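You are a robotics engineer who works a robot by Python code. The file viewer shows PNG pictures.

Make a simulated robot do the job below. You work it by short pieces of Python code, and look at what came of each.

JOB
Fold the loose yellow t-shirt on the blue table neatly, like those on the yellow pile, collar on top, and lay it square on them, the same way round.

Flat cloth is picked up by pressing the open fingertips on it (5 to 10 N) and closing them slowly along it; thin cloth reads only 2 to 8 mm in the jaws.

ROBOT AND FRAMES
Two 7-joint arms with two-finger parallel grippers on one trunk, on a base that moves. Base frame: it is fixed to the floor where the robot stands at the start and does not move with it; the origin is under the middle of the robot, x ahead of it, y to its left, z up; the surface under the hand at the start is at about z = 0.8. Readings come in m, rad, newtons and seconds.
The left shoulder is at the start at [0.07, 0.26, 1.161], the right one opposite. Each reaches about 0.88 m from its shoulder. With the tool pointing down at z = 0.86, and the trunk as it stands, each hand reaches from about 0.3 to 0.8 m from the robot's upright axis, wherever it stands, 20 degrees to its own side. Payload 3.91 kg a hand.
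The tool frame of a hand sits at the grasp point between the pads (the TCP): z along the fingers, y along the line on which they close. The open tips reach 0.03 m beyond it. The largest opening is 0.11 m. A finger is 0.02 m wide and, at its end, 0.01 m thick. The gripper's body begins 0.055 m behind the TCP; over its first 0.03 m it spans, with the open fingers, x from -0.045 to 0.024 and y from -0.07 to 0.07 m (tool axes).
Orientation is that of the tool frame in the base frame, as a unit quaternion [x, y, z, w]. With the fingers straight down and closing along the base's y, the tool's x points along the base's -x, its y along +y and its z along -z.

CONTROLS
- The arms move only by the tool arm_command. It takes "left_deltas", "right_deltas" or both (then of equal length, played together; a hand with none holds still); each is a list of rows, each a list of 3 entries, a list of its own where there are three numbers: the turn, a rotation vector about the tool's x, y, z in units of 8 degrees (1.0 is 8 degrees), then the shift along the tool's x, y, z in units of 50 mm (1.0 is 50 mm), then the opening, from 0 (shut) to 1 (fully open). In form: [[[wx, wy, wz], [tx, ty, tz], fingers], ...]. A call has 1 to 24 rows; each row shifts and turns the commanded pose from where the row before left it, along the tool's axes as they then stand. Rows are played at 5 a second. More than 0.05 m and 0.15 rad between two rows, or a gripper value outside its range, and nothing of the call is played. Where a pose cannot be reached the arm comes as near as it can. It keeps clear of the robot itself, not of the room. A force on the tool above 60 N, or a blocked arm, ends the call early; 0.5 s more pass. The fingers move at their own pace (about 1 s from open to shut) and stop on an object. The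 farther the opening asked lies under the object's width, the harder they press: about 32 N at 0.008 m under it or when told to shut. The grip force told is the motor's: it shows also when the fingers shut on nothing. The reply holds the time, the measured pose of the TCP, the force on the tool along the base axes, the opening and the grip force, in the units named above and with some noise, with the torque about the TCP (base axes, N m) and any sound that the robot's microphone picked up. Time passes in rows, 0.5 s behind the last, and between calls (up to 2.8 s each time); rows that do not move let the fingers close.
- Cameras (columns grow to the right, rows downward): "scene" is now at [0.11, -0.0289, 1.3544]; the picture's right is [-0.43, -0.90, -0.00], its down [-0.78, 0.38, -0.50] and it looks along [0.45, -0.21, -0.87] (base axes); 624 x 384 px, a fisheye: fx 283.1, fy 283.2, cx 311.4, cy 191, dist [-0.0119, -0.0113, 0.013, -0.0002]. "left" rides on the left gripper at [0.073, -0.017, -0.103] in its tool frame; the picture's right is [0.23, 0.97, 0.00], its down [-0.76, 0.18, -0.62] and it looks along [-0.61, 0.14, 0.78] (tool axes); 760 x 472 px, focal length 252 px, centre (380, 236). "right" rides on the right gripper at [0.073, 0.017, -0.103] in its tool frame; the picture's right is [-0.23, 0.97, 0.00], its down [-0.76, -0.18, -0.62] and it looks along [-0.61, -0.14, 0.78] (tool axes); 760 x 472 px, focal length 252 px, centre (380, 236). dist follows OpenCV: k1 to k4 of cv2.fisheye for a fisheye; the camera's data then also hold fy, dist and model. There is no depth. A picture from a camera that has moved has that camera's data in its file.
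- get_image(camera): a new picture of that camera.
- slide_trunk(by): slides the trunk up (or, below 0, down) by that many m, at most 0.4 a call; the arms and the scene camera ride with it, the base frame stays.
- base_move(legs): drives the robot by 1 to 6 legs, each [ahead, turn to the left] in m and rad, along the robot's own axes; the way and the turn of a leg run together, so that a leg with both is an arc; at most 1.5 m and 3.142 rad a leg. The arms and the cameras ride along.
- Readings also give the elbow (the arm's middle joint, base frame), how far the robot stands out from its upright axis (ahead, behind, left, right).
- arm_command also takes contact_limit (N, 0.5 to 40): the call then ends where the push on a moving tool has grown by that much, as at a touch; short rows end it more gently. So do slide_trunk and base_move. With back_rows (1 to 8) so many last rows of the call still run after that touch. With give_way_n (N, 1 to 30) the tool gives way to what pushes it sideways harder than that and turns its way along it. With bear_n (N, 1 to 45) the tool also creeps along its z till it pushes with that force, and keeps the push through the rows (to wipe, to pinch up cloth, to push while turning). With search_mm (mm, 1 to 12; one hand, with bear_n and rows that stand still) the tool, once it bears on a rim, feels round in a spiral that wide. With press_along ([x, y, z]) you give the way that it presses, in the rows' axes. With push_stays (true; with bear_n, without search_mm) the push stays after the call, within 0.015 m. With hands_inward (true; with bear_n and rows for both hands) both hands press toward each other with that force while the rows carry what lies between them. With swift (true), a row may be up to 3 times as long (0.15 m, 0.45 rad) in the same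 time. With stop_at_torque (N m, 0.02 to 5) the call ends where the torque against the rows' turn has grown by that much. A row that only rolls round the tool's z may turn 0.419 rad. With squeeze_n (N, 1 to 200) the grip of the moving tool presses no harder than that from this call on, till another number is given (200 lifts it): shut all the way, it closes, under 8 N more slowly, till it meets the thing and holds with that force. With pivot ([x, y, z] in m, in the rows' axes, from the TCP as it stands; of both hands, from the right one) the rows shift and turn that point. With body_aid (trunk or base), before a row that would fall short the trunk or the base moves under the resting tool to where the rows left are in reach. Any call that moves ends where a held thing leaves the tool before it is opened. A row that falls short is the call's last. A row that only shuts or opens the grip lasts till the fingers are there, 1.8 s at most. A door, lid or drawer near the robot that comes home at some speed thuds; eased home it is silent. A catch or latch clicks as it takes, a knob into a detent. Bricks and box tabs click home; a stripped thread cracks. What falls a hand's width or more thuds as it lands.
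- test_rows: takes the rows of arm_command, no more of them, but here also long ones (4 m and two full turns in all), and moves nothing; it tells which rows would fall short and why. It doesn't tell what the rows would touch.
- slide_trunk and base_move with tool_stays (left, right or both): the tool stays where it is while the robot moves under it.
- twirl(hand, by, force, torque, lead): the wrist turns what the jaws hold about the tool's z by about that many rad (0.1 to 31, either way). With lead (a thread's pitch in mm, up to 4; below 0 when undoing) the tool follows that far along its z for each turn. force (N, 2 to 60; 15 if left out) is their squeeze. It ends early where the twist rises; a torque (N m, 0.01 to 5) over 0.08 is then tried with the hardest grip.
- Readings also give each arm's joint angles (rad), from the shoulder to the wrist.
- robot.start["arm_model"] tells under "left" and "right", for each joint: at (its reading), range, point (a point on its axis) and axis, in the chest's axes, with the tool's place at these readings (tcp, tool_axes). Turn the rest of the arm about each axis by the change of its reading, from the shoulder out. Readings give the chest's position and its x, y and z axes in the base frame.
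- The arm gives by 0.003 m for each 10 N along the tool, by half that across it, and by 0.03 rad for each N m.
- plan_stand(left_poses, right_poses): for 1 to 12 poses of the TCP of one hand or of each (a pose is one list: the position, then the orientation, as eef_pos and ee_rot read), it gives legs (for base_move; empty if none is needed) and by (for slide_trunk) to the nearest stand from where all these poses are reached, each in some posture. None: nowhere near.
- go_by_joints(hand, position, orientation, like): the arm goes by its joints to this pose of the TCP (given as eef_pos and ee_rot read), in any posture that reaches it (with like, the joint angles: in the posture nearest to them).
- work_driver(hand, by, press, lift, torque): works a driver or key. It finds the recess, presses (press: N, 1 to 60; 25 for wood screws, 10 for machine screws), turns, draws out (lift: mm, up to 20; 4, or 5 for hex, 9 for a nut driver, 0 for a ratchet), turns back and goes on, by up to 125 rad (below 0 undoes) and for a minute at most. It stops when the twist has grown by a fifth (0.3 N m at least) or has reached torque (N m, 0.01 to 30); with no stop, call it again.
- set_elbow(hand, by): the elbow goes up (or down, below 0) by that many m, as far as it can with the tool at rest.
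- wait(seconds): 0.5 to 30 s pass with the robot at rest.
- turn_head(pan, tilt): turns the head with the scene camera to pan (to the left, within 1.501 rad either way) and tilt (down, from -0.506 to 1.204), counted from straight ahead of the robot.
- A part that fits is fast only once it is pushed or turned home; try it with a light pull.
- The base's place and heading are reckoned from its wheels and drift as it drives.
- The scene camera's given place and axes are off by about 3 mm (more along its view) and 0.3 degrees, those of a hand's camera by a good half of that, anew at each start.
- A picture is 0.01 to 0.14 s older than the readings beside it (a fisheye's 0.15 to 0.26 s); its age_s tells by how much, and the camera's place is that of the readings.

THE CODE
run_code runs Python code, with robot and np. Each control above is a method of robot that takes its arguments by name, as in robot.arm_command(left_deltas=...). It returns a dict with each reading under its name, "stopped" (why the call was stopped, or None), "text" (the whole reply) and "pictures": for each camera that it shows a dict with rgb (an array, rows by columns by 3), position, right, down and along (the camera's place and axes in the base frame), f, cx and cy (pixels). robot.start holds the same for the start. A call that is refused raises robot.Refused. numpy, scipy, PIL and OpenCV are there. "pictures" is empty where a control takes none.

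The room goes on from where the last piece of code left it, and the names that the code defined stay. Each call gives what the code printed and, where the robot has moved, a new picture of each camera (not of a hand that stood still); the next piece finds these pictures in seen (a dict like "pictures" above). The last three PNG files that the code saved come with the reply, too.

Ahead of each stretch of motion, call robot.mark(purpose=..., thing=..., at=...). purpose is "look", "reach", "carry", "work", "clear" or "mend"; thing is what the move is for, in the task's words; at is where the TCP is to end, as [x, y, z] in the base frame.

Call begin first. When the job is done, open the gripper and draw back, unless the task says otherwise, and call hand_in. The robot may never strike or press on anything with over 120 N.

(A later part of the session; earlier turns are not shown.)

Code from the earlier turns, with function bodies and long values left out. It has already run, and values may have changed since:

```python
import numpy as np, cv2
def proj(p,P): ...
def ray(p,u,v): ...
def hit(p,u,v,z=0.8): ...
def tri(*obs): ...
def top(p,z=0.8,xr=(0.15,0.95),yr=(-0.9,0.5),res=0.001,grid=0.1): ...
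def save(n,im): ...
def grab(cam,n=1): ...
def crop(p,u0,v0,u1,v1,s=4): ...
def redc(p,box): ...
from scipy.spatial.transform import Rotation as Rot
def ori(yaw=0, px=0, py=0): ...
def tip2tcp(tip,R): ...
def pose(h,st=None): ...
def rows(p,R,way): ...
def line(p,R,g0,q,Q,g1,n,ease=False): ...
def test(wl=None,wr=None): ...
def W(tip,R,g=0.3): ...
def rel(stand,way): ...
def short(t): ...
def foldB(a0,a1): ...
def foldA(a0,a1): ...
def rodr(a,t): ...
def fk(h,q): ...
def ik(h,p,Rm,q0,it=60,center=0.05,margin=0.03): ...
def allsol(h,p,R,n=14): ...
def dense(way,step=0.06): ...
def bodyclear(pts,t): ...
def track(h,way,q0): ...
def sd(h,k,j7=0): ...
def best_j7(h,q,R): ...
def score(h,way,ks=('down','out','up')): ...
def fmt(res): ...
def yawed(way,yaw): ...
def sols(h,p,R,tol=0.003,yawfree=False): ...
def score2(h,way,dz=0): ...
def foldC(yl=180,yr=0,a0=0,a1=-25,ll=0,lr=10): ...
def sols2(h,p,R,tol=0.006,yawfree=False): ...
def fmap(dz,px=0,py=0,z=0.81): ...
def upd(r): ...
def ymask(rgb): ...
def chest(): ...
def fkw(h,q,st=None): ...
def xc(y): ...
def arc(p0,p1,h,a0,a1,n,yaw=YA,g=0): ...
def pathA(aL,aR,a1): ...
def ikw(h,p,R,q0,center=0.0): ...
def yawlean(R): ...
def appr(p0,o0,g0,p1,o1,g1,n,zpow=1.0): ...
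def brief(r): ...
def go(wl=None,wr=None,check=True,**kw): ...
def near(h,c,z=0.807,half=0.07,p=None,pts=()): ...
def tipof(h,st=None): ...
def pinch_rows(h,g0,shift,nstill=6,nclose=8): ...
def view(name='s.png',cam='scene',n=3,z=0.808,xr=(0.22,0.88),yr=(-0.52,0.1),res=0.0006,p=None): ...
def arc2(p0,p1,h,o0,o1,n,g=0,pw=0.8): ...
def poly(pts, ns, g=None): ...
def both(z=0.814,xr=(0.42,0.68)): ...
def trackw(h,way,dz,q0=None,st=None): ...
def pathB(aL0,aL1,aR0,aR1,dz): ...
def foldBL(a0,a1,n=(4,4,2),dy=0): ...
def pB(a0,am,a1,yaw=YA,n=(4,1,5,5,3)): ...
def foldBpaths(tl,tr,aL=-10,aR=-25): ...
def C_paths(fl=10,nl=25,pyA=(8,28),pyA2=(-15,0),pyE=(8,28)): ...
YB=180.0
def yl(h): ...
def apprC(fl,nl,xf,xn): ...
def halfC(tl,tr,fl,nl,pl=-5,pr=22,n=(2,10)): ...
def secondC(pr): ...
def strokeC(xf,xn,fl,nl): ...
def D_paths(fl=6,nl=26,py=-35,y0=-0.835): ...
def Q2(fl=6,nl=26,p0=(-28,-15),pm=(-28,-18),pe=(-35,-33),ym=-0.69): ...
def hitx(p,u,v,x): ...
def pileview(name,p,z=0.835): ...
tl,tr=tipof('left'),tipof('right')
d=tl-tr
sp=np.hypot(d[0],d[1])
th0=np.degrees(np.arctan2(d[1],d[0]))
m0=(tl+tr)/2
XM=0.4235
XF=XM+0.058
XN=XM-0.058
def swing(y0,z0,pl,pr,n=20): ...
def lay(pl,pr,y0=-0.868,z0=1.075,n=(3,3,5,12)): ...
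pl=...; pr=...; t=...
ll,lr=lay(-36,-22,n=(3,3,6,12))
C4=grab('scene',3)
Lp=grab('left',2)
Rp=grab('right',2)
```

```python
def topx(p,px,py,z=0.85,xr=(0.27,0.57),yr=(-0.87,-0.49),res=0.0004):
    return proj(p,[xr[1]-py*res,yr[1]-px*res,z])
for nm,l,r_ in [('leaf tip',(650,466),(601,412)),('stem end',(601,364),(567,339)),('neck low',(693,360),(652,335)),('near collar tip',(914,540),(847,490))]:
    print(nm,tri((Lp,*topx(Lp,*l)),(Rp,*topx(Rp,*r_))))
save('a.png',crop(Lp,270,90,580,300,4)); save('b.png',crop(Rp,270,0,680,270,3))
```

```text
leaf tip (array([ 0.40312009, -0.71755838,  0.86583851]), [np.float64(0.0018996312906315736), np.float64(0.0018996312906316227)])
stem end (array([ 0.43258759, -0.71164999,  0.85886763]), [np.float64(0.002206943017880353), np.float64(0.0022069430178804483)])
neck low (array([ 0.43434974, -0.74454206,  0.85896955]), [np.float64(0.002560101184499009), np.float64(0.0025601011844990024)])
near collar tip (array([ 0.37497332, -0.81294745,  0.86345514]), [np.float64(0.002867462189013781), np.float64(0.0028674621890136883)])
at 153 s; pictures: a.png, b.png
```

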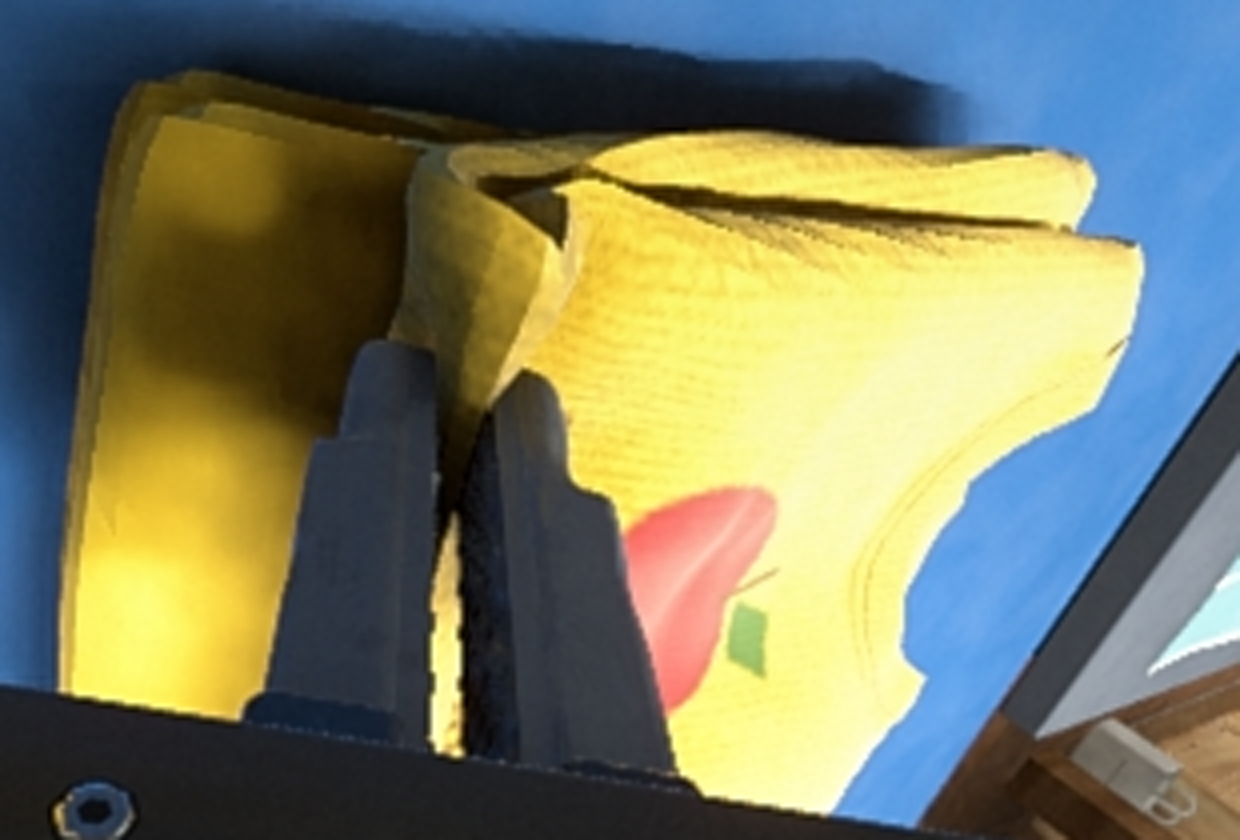

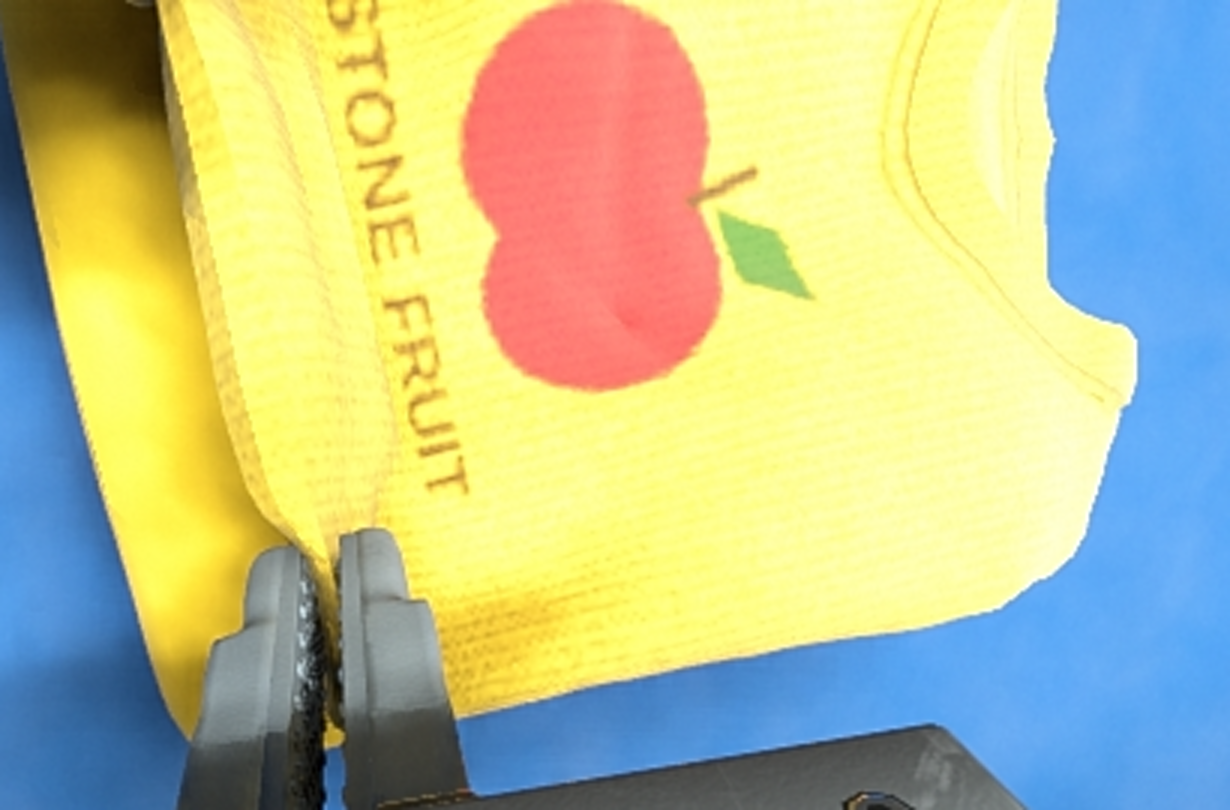

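```python
tl,tr=tipof('left'),tipof('right')
wl=poly([(tl,(YB,6,-30),0),([0.475,-0.574,0.862],(YB,6,-33),0),([0.475,-0.569,0.855],(YB,6,-35),0)],[5,3])
wr=poly([(tr,(YB,26,-17),0),([0.3585,-0.574,0.865],(YB,26,-18),0),([0.3585,-0.569,0.858],(YB,26,-19),0)],[5,3])
robot.mark(purpose="carry",thing="folded yellow t-shirt onto the yellow pile",at=wl[-1][0].tolist())
r=go(wl,wr)
Lp=grab('left',2); Rp=grab('right',2)
pileview('b.png',Lp,0.86); pileview('c.png',Rp,0.86)
```

```text
t 155.4 stopped None
  left tip [ 0.4757 -0.5693  0.856 ] ypp [-179.9    5.7  -34.8] F [-1.8, -0.2, 1.2] gap 0.006 grip 23.8 q [1.26, 0.654, -1.937, 1.88, -0.456, -0.684, 0.148] el [0.598, -0.233, 1.202]
  right tip [ 0.3583 -0.5685  0.8588] ypp [179.8  26.2 -18.6] F [0.6, -0.2, 0.8] gap 0.006 grip 18.9 q [1.391, -0.201, -2.091, 1.691, -1.136, -0.784, -0.599] el [0.165, -0.688, 1.229]
   ["left joints allow a turn about the tool's z of: [3.316, -3.142]", "right joints allow a turn about the tool's z of: [3.84, -2.618]", 'robot x, y, heading: [0.0056, -0.2586, -0.852]']
at 156 s; pictures: scene, right, left, b.png, c.png
```

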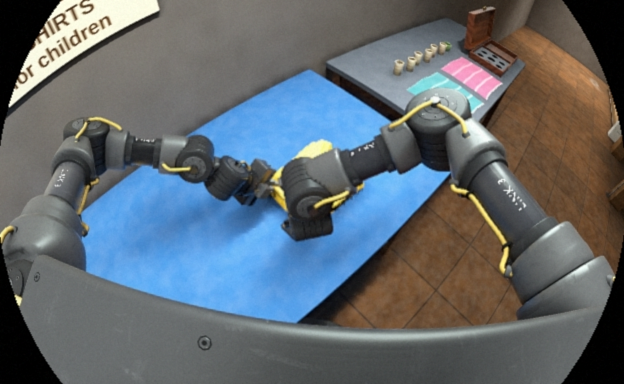

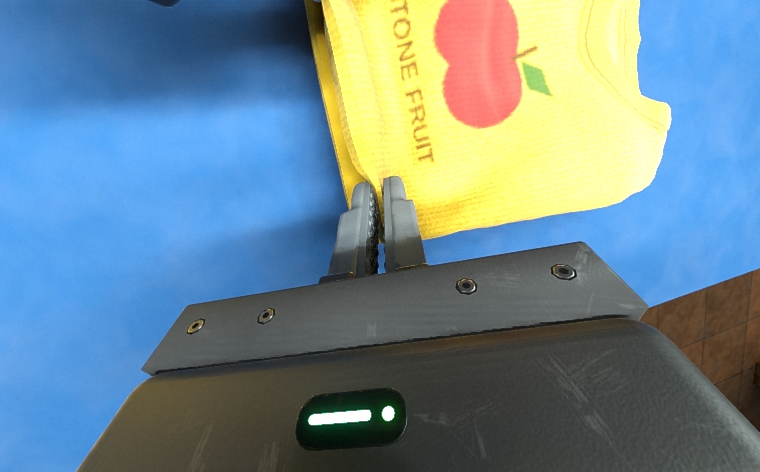

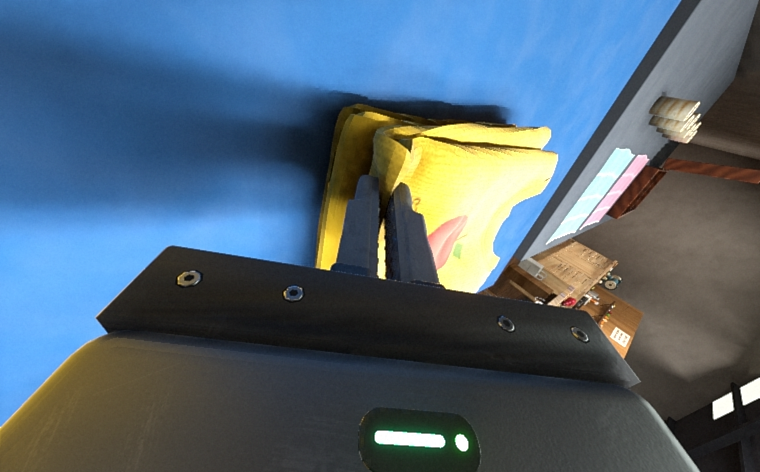

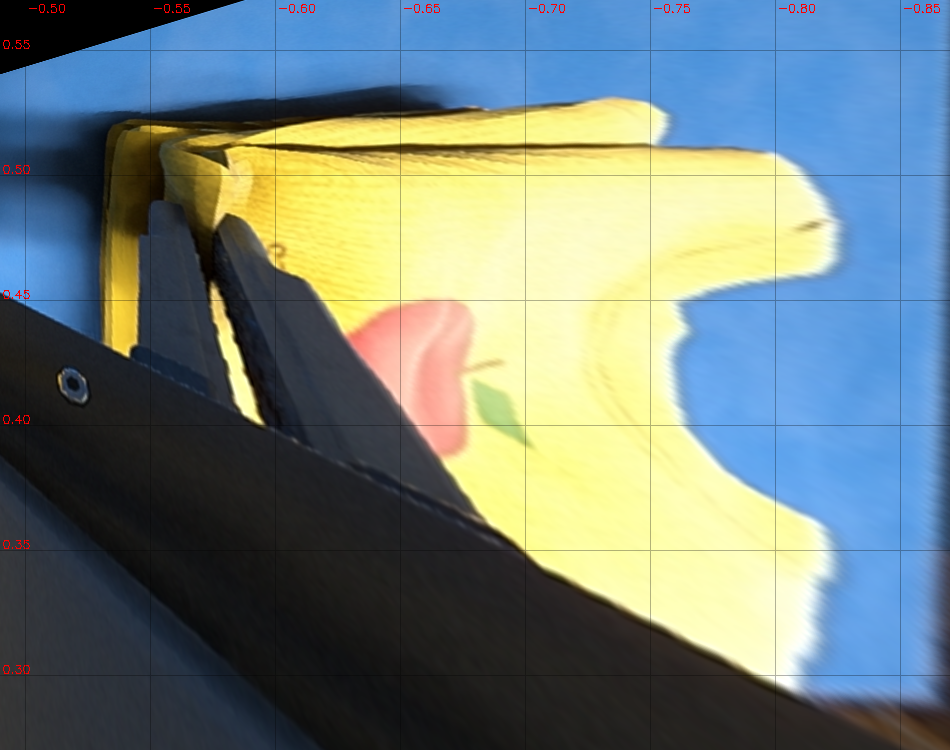

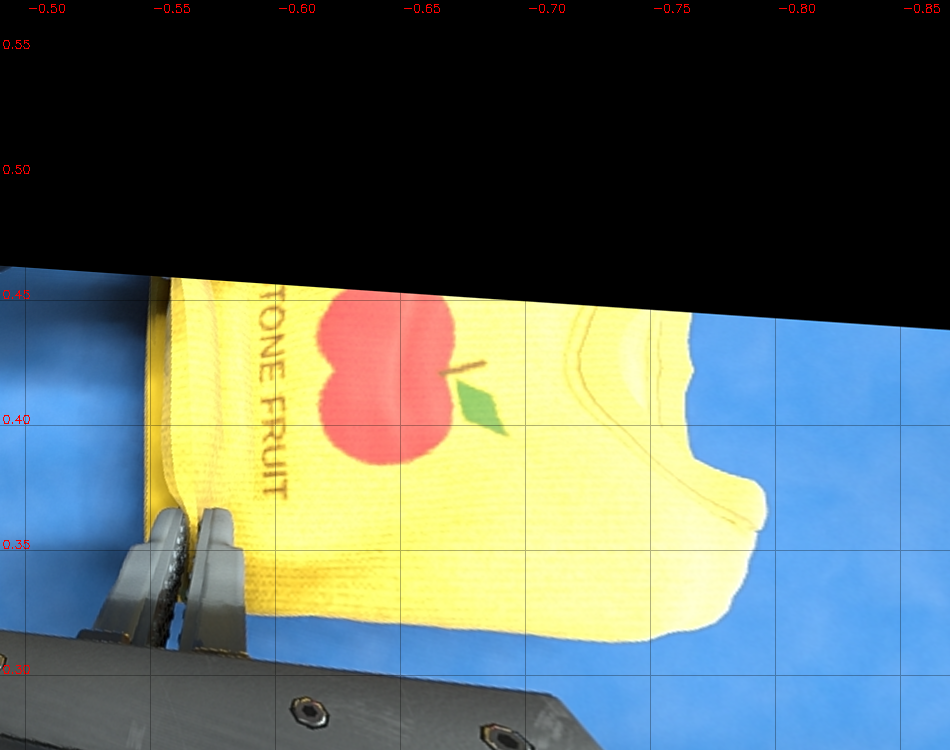

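```python
tl,tr=tipof('left'),tipof('right')
wl=poly([(tl,(YB,6,-35),0.09),(tl+[0,0.002,0.003],(YB,6,-35),0.17),(tl+[0,0.018,0.014],(YB,6,-34),0.22),(tl+[0,0.04,0.035],(YB,6,-30),0.25),([0.50,-0.53,0.96],(YB,8,-20),0.5)],[2,3,3,5])
wr=poly([(tr,(YB,26,-19),0.09),(tr+[0,0.002,0.003],(YB,26,-19),0.17),(tr+[0,0.018,0.014],(YB,26,-17),0.22),(tr+[0,0.036,0.035],(YB,26,-13),0.25),([0.345,-0.57,0.96],(YB,24,-8),0.5)],[2,3,3,5])
robot.mark(purpose="clear",thing="folded yellow t-shirt on the yellow pile",at=wl[-1][0].tolist())
r=go(wl,wr)
if r:
    Lp=grab('left',2); Rp=grab('right',2)
    pileview('b.png',Lp,0.858); pileview('c.png',Rp,0.858)
```

```text
t 159.1 stopped None
  left tip [ 0.4988 -0.53    0.9597] ypp [179.8   8.1 -20.3] F [-0.5, 0.2, 0.9] gap 0.0547 grip 0.0 q [1.614, 0.614, -1.923, 2.04, -1.063, -0.445, 0.651] el [0.606, -0.262, 1.313]
  right tip [ 0.345  -0.5696  0.96  ] ypp [-179.6   24.    -8.2] F [0.0, 0.2, 0.0] gap 0.055 grip 0.0 q [1.571, -0.049, -1.857, 1.923, -1.227, -0.534, -0.525] el [0.138, -0.738, 1.301]
   ["left joints allow a turn about the tool's z of: [3.665, -2.269]", "right joints allow a turn about the tool's z of: [3.491, -2.618]", 'robot x, y, heading: [0.0056, -0.2586, -0.852]']
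at 159 s; pictures: scene, right, left, b.png, c.png
```

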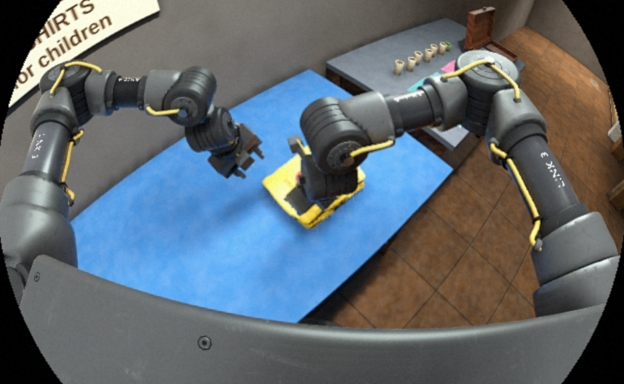

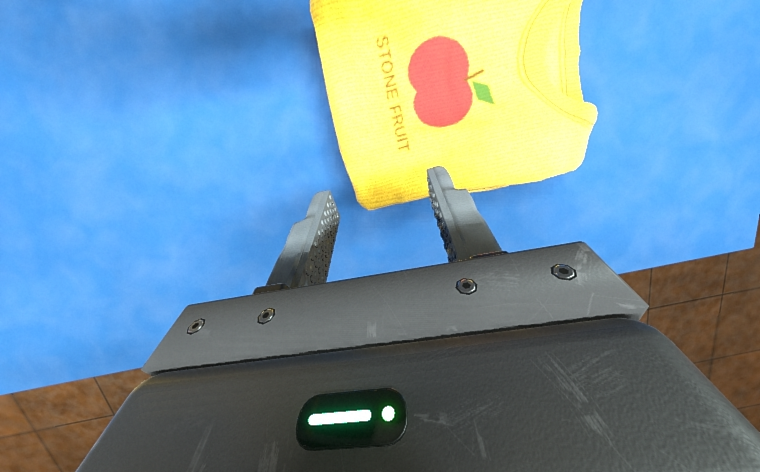

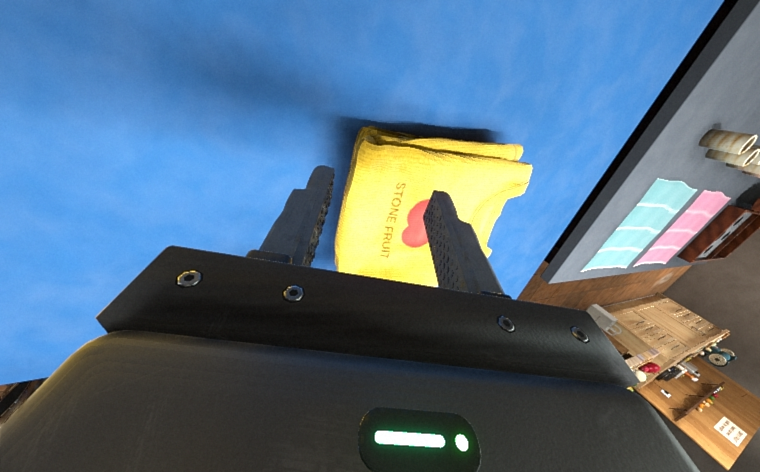

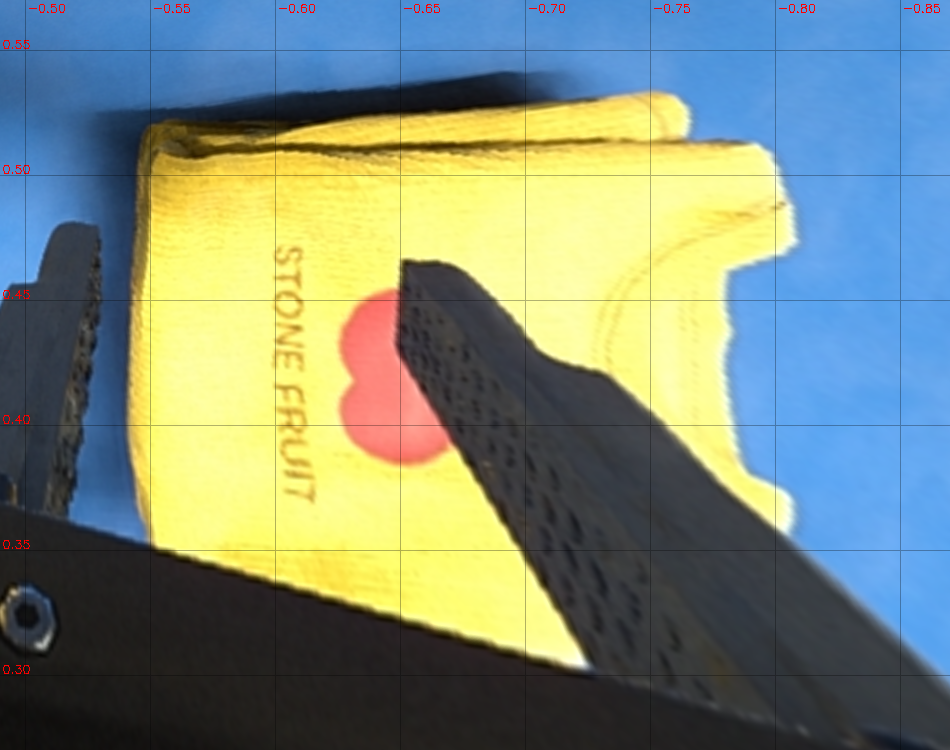

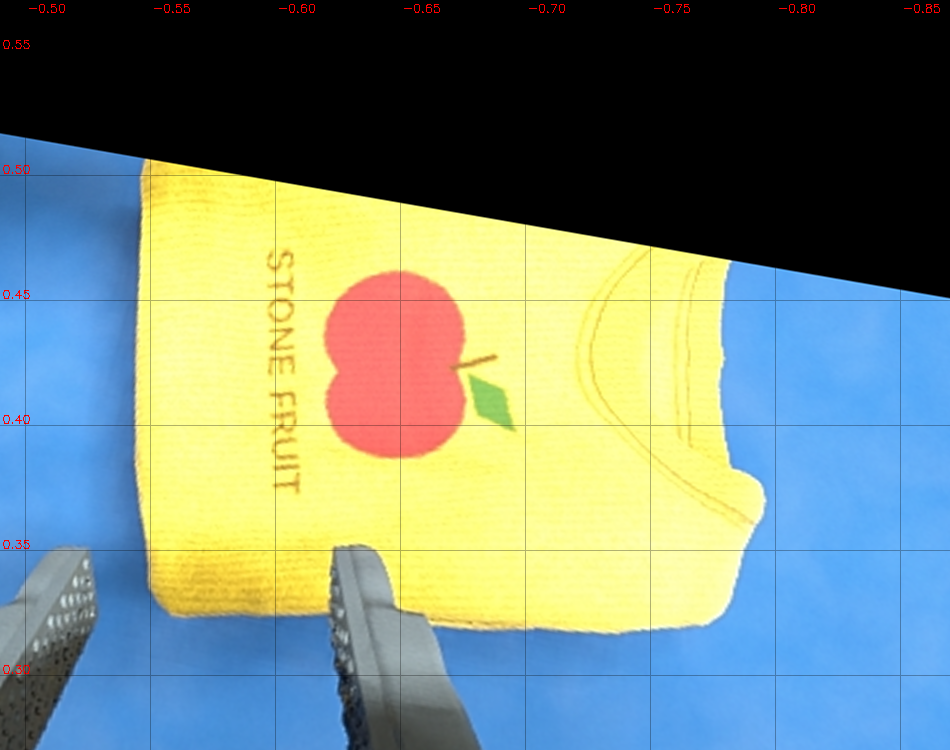

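```python
wl=poly([(tipof('left'),yl('left'),0.5),([0.55,-0.44,1.04],(YB-10,8,-12),1.0)],[10])
wr=poly([(tipof('right'),yl('right'),0.5),([0.29,-0.66,1.03],(YB-8,16,-8),0.8),([0.20,-0.79,1.06],(YB-18,10,-8),1.0)],[5,5])
robot.mark(purpose="clear",thing="folded yellow t-shirt on the yellow pile",at=wr[-1][0].tolist())
r=go(wl,wr)
if r:
    C5=grab('scene',4); Lp=grab('left',2); Rp=grab('right',2)
    save('a.png',np.hstack([crop(C5,255,130,380,240,6),crop(C4,255,130,380,240,6)[:, :1]]))
    pileview('b.png',C5,0.858); pileview('c.png',Lp,0.858)
```

```text
t 161.7 stopped None
  left tip [ 0.5503 -0.4402  1.0402] ypp [170.3   8.1 -11.8] F [-0.6, 0.2, 0.5] gap 0.1097 grip 0.0 q [1.868, 0.815, -1.937, 2.162, -1.25, -0.148, 0.445] el [0.616, -0.18, 1.381]
  right tip [ 0.199  -0.7904  1.0597] ypp [162.2  10.1  -7.9] F [0.4, -0.3, 0.2] gap 0.1099 grip 0.1 q [1.887, 0.541, -1.908, 2.005, -1.234, -0.037, -0.677] el [-0.06, -0.843, 1.405]
   ["left joints allow a turn about the tool's z of: [3.316, -2.443]", "right joints allow a turn about the tool's z of: [3.665, -2.269]", 'robot x, y, heading: [0.0056, -0.2586, -0.852]']
at 162 s; pictures: scene, right, left, a.png, b.png, c.png
```

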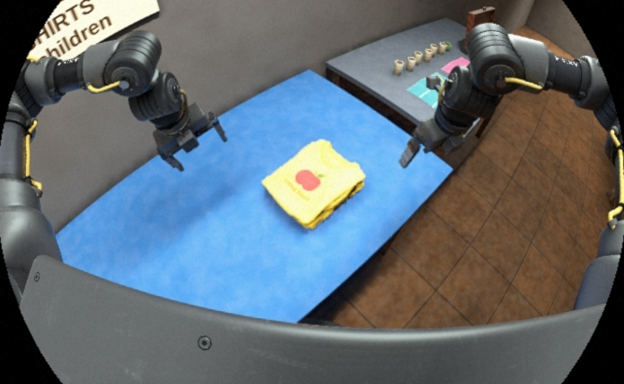

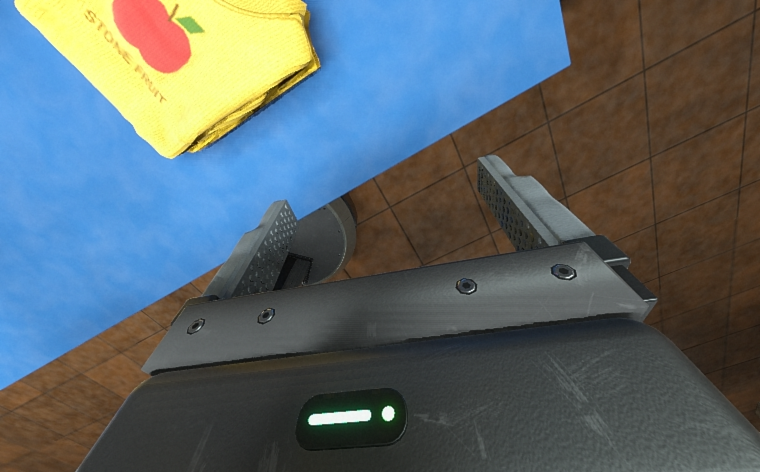

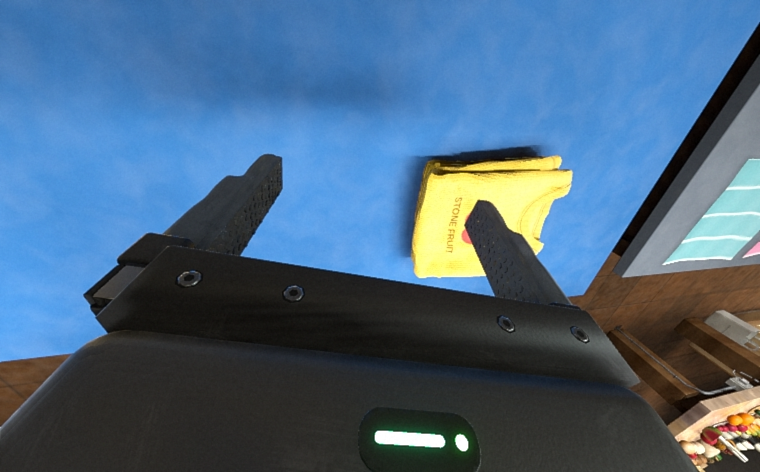

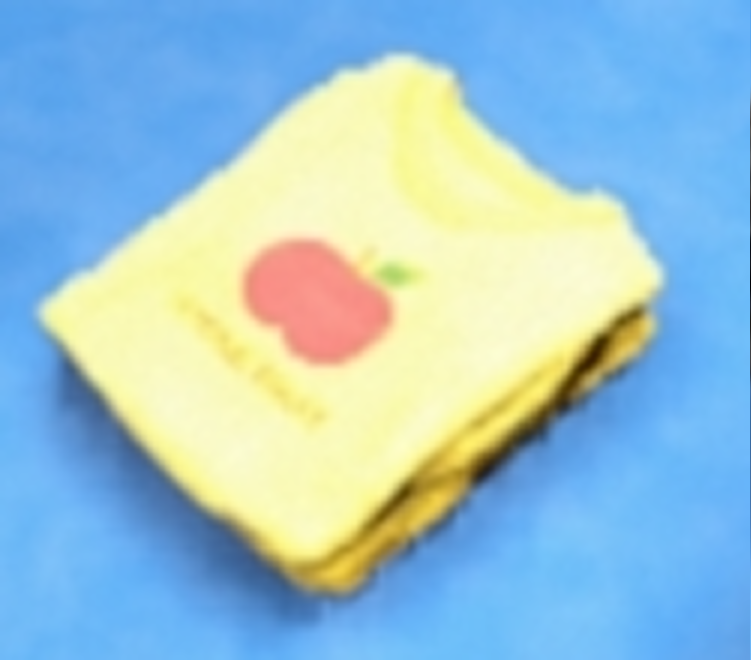

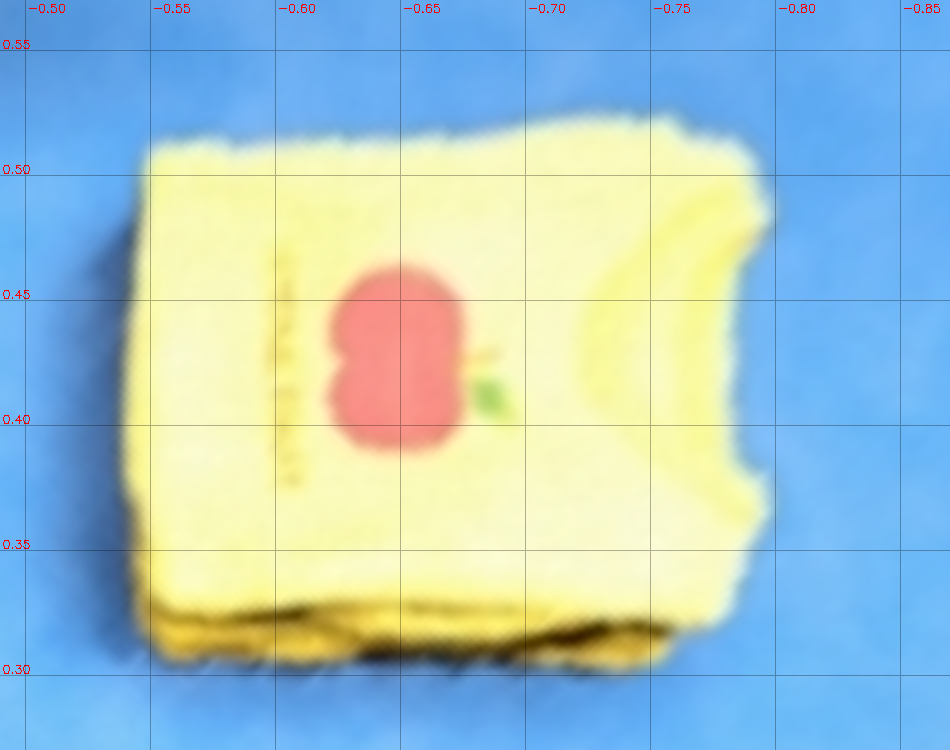

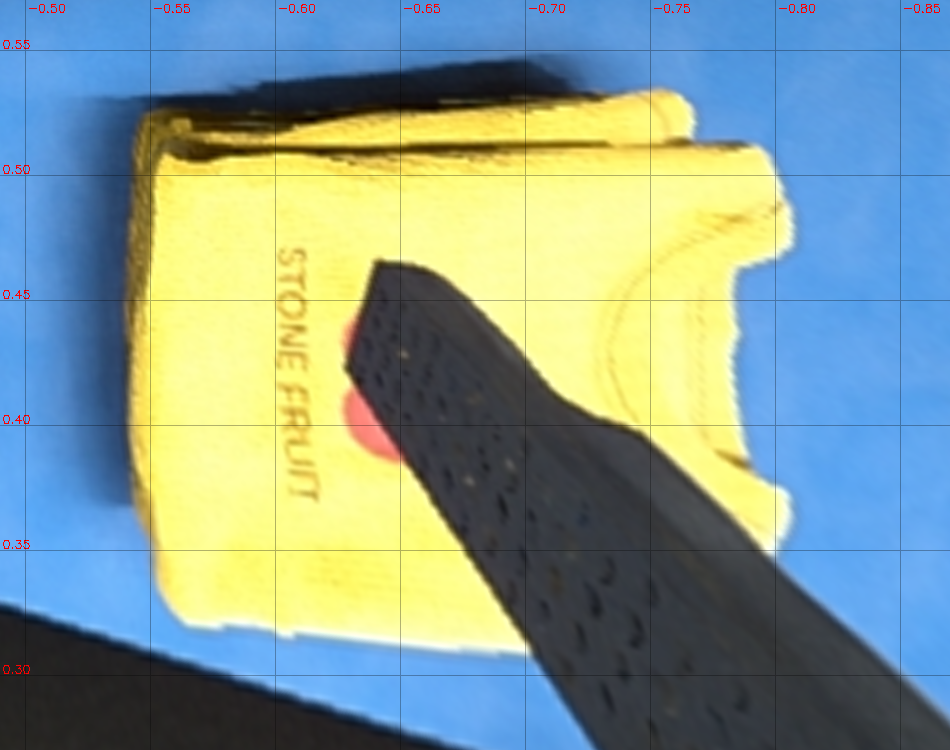

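Request:
hand_in()

```text
Handed in.
```

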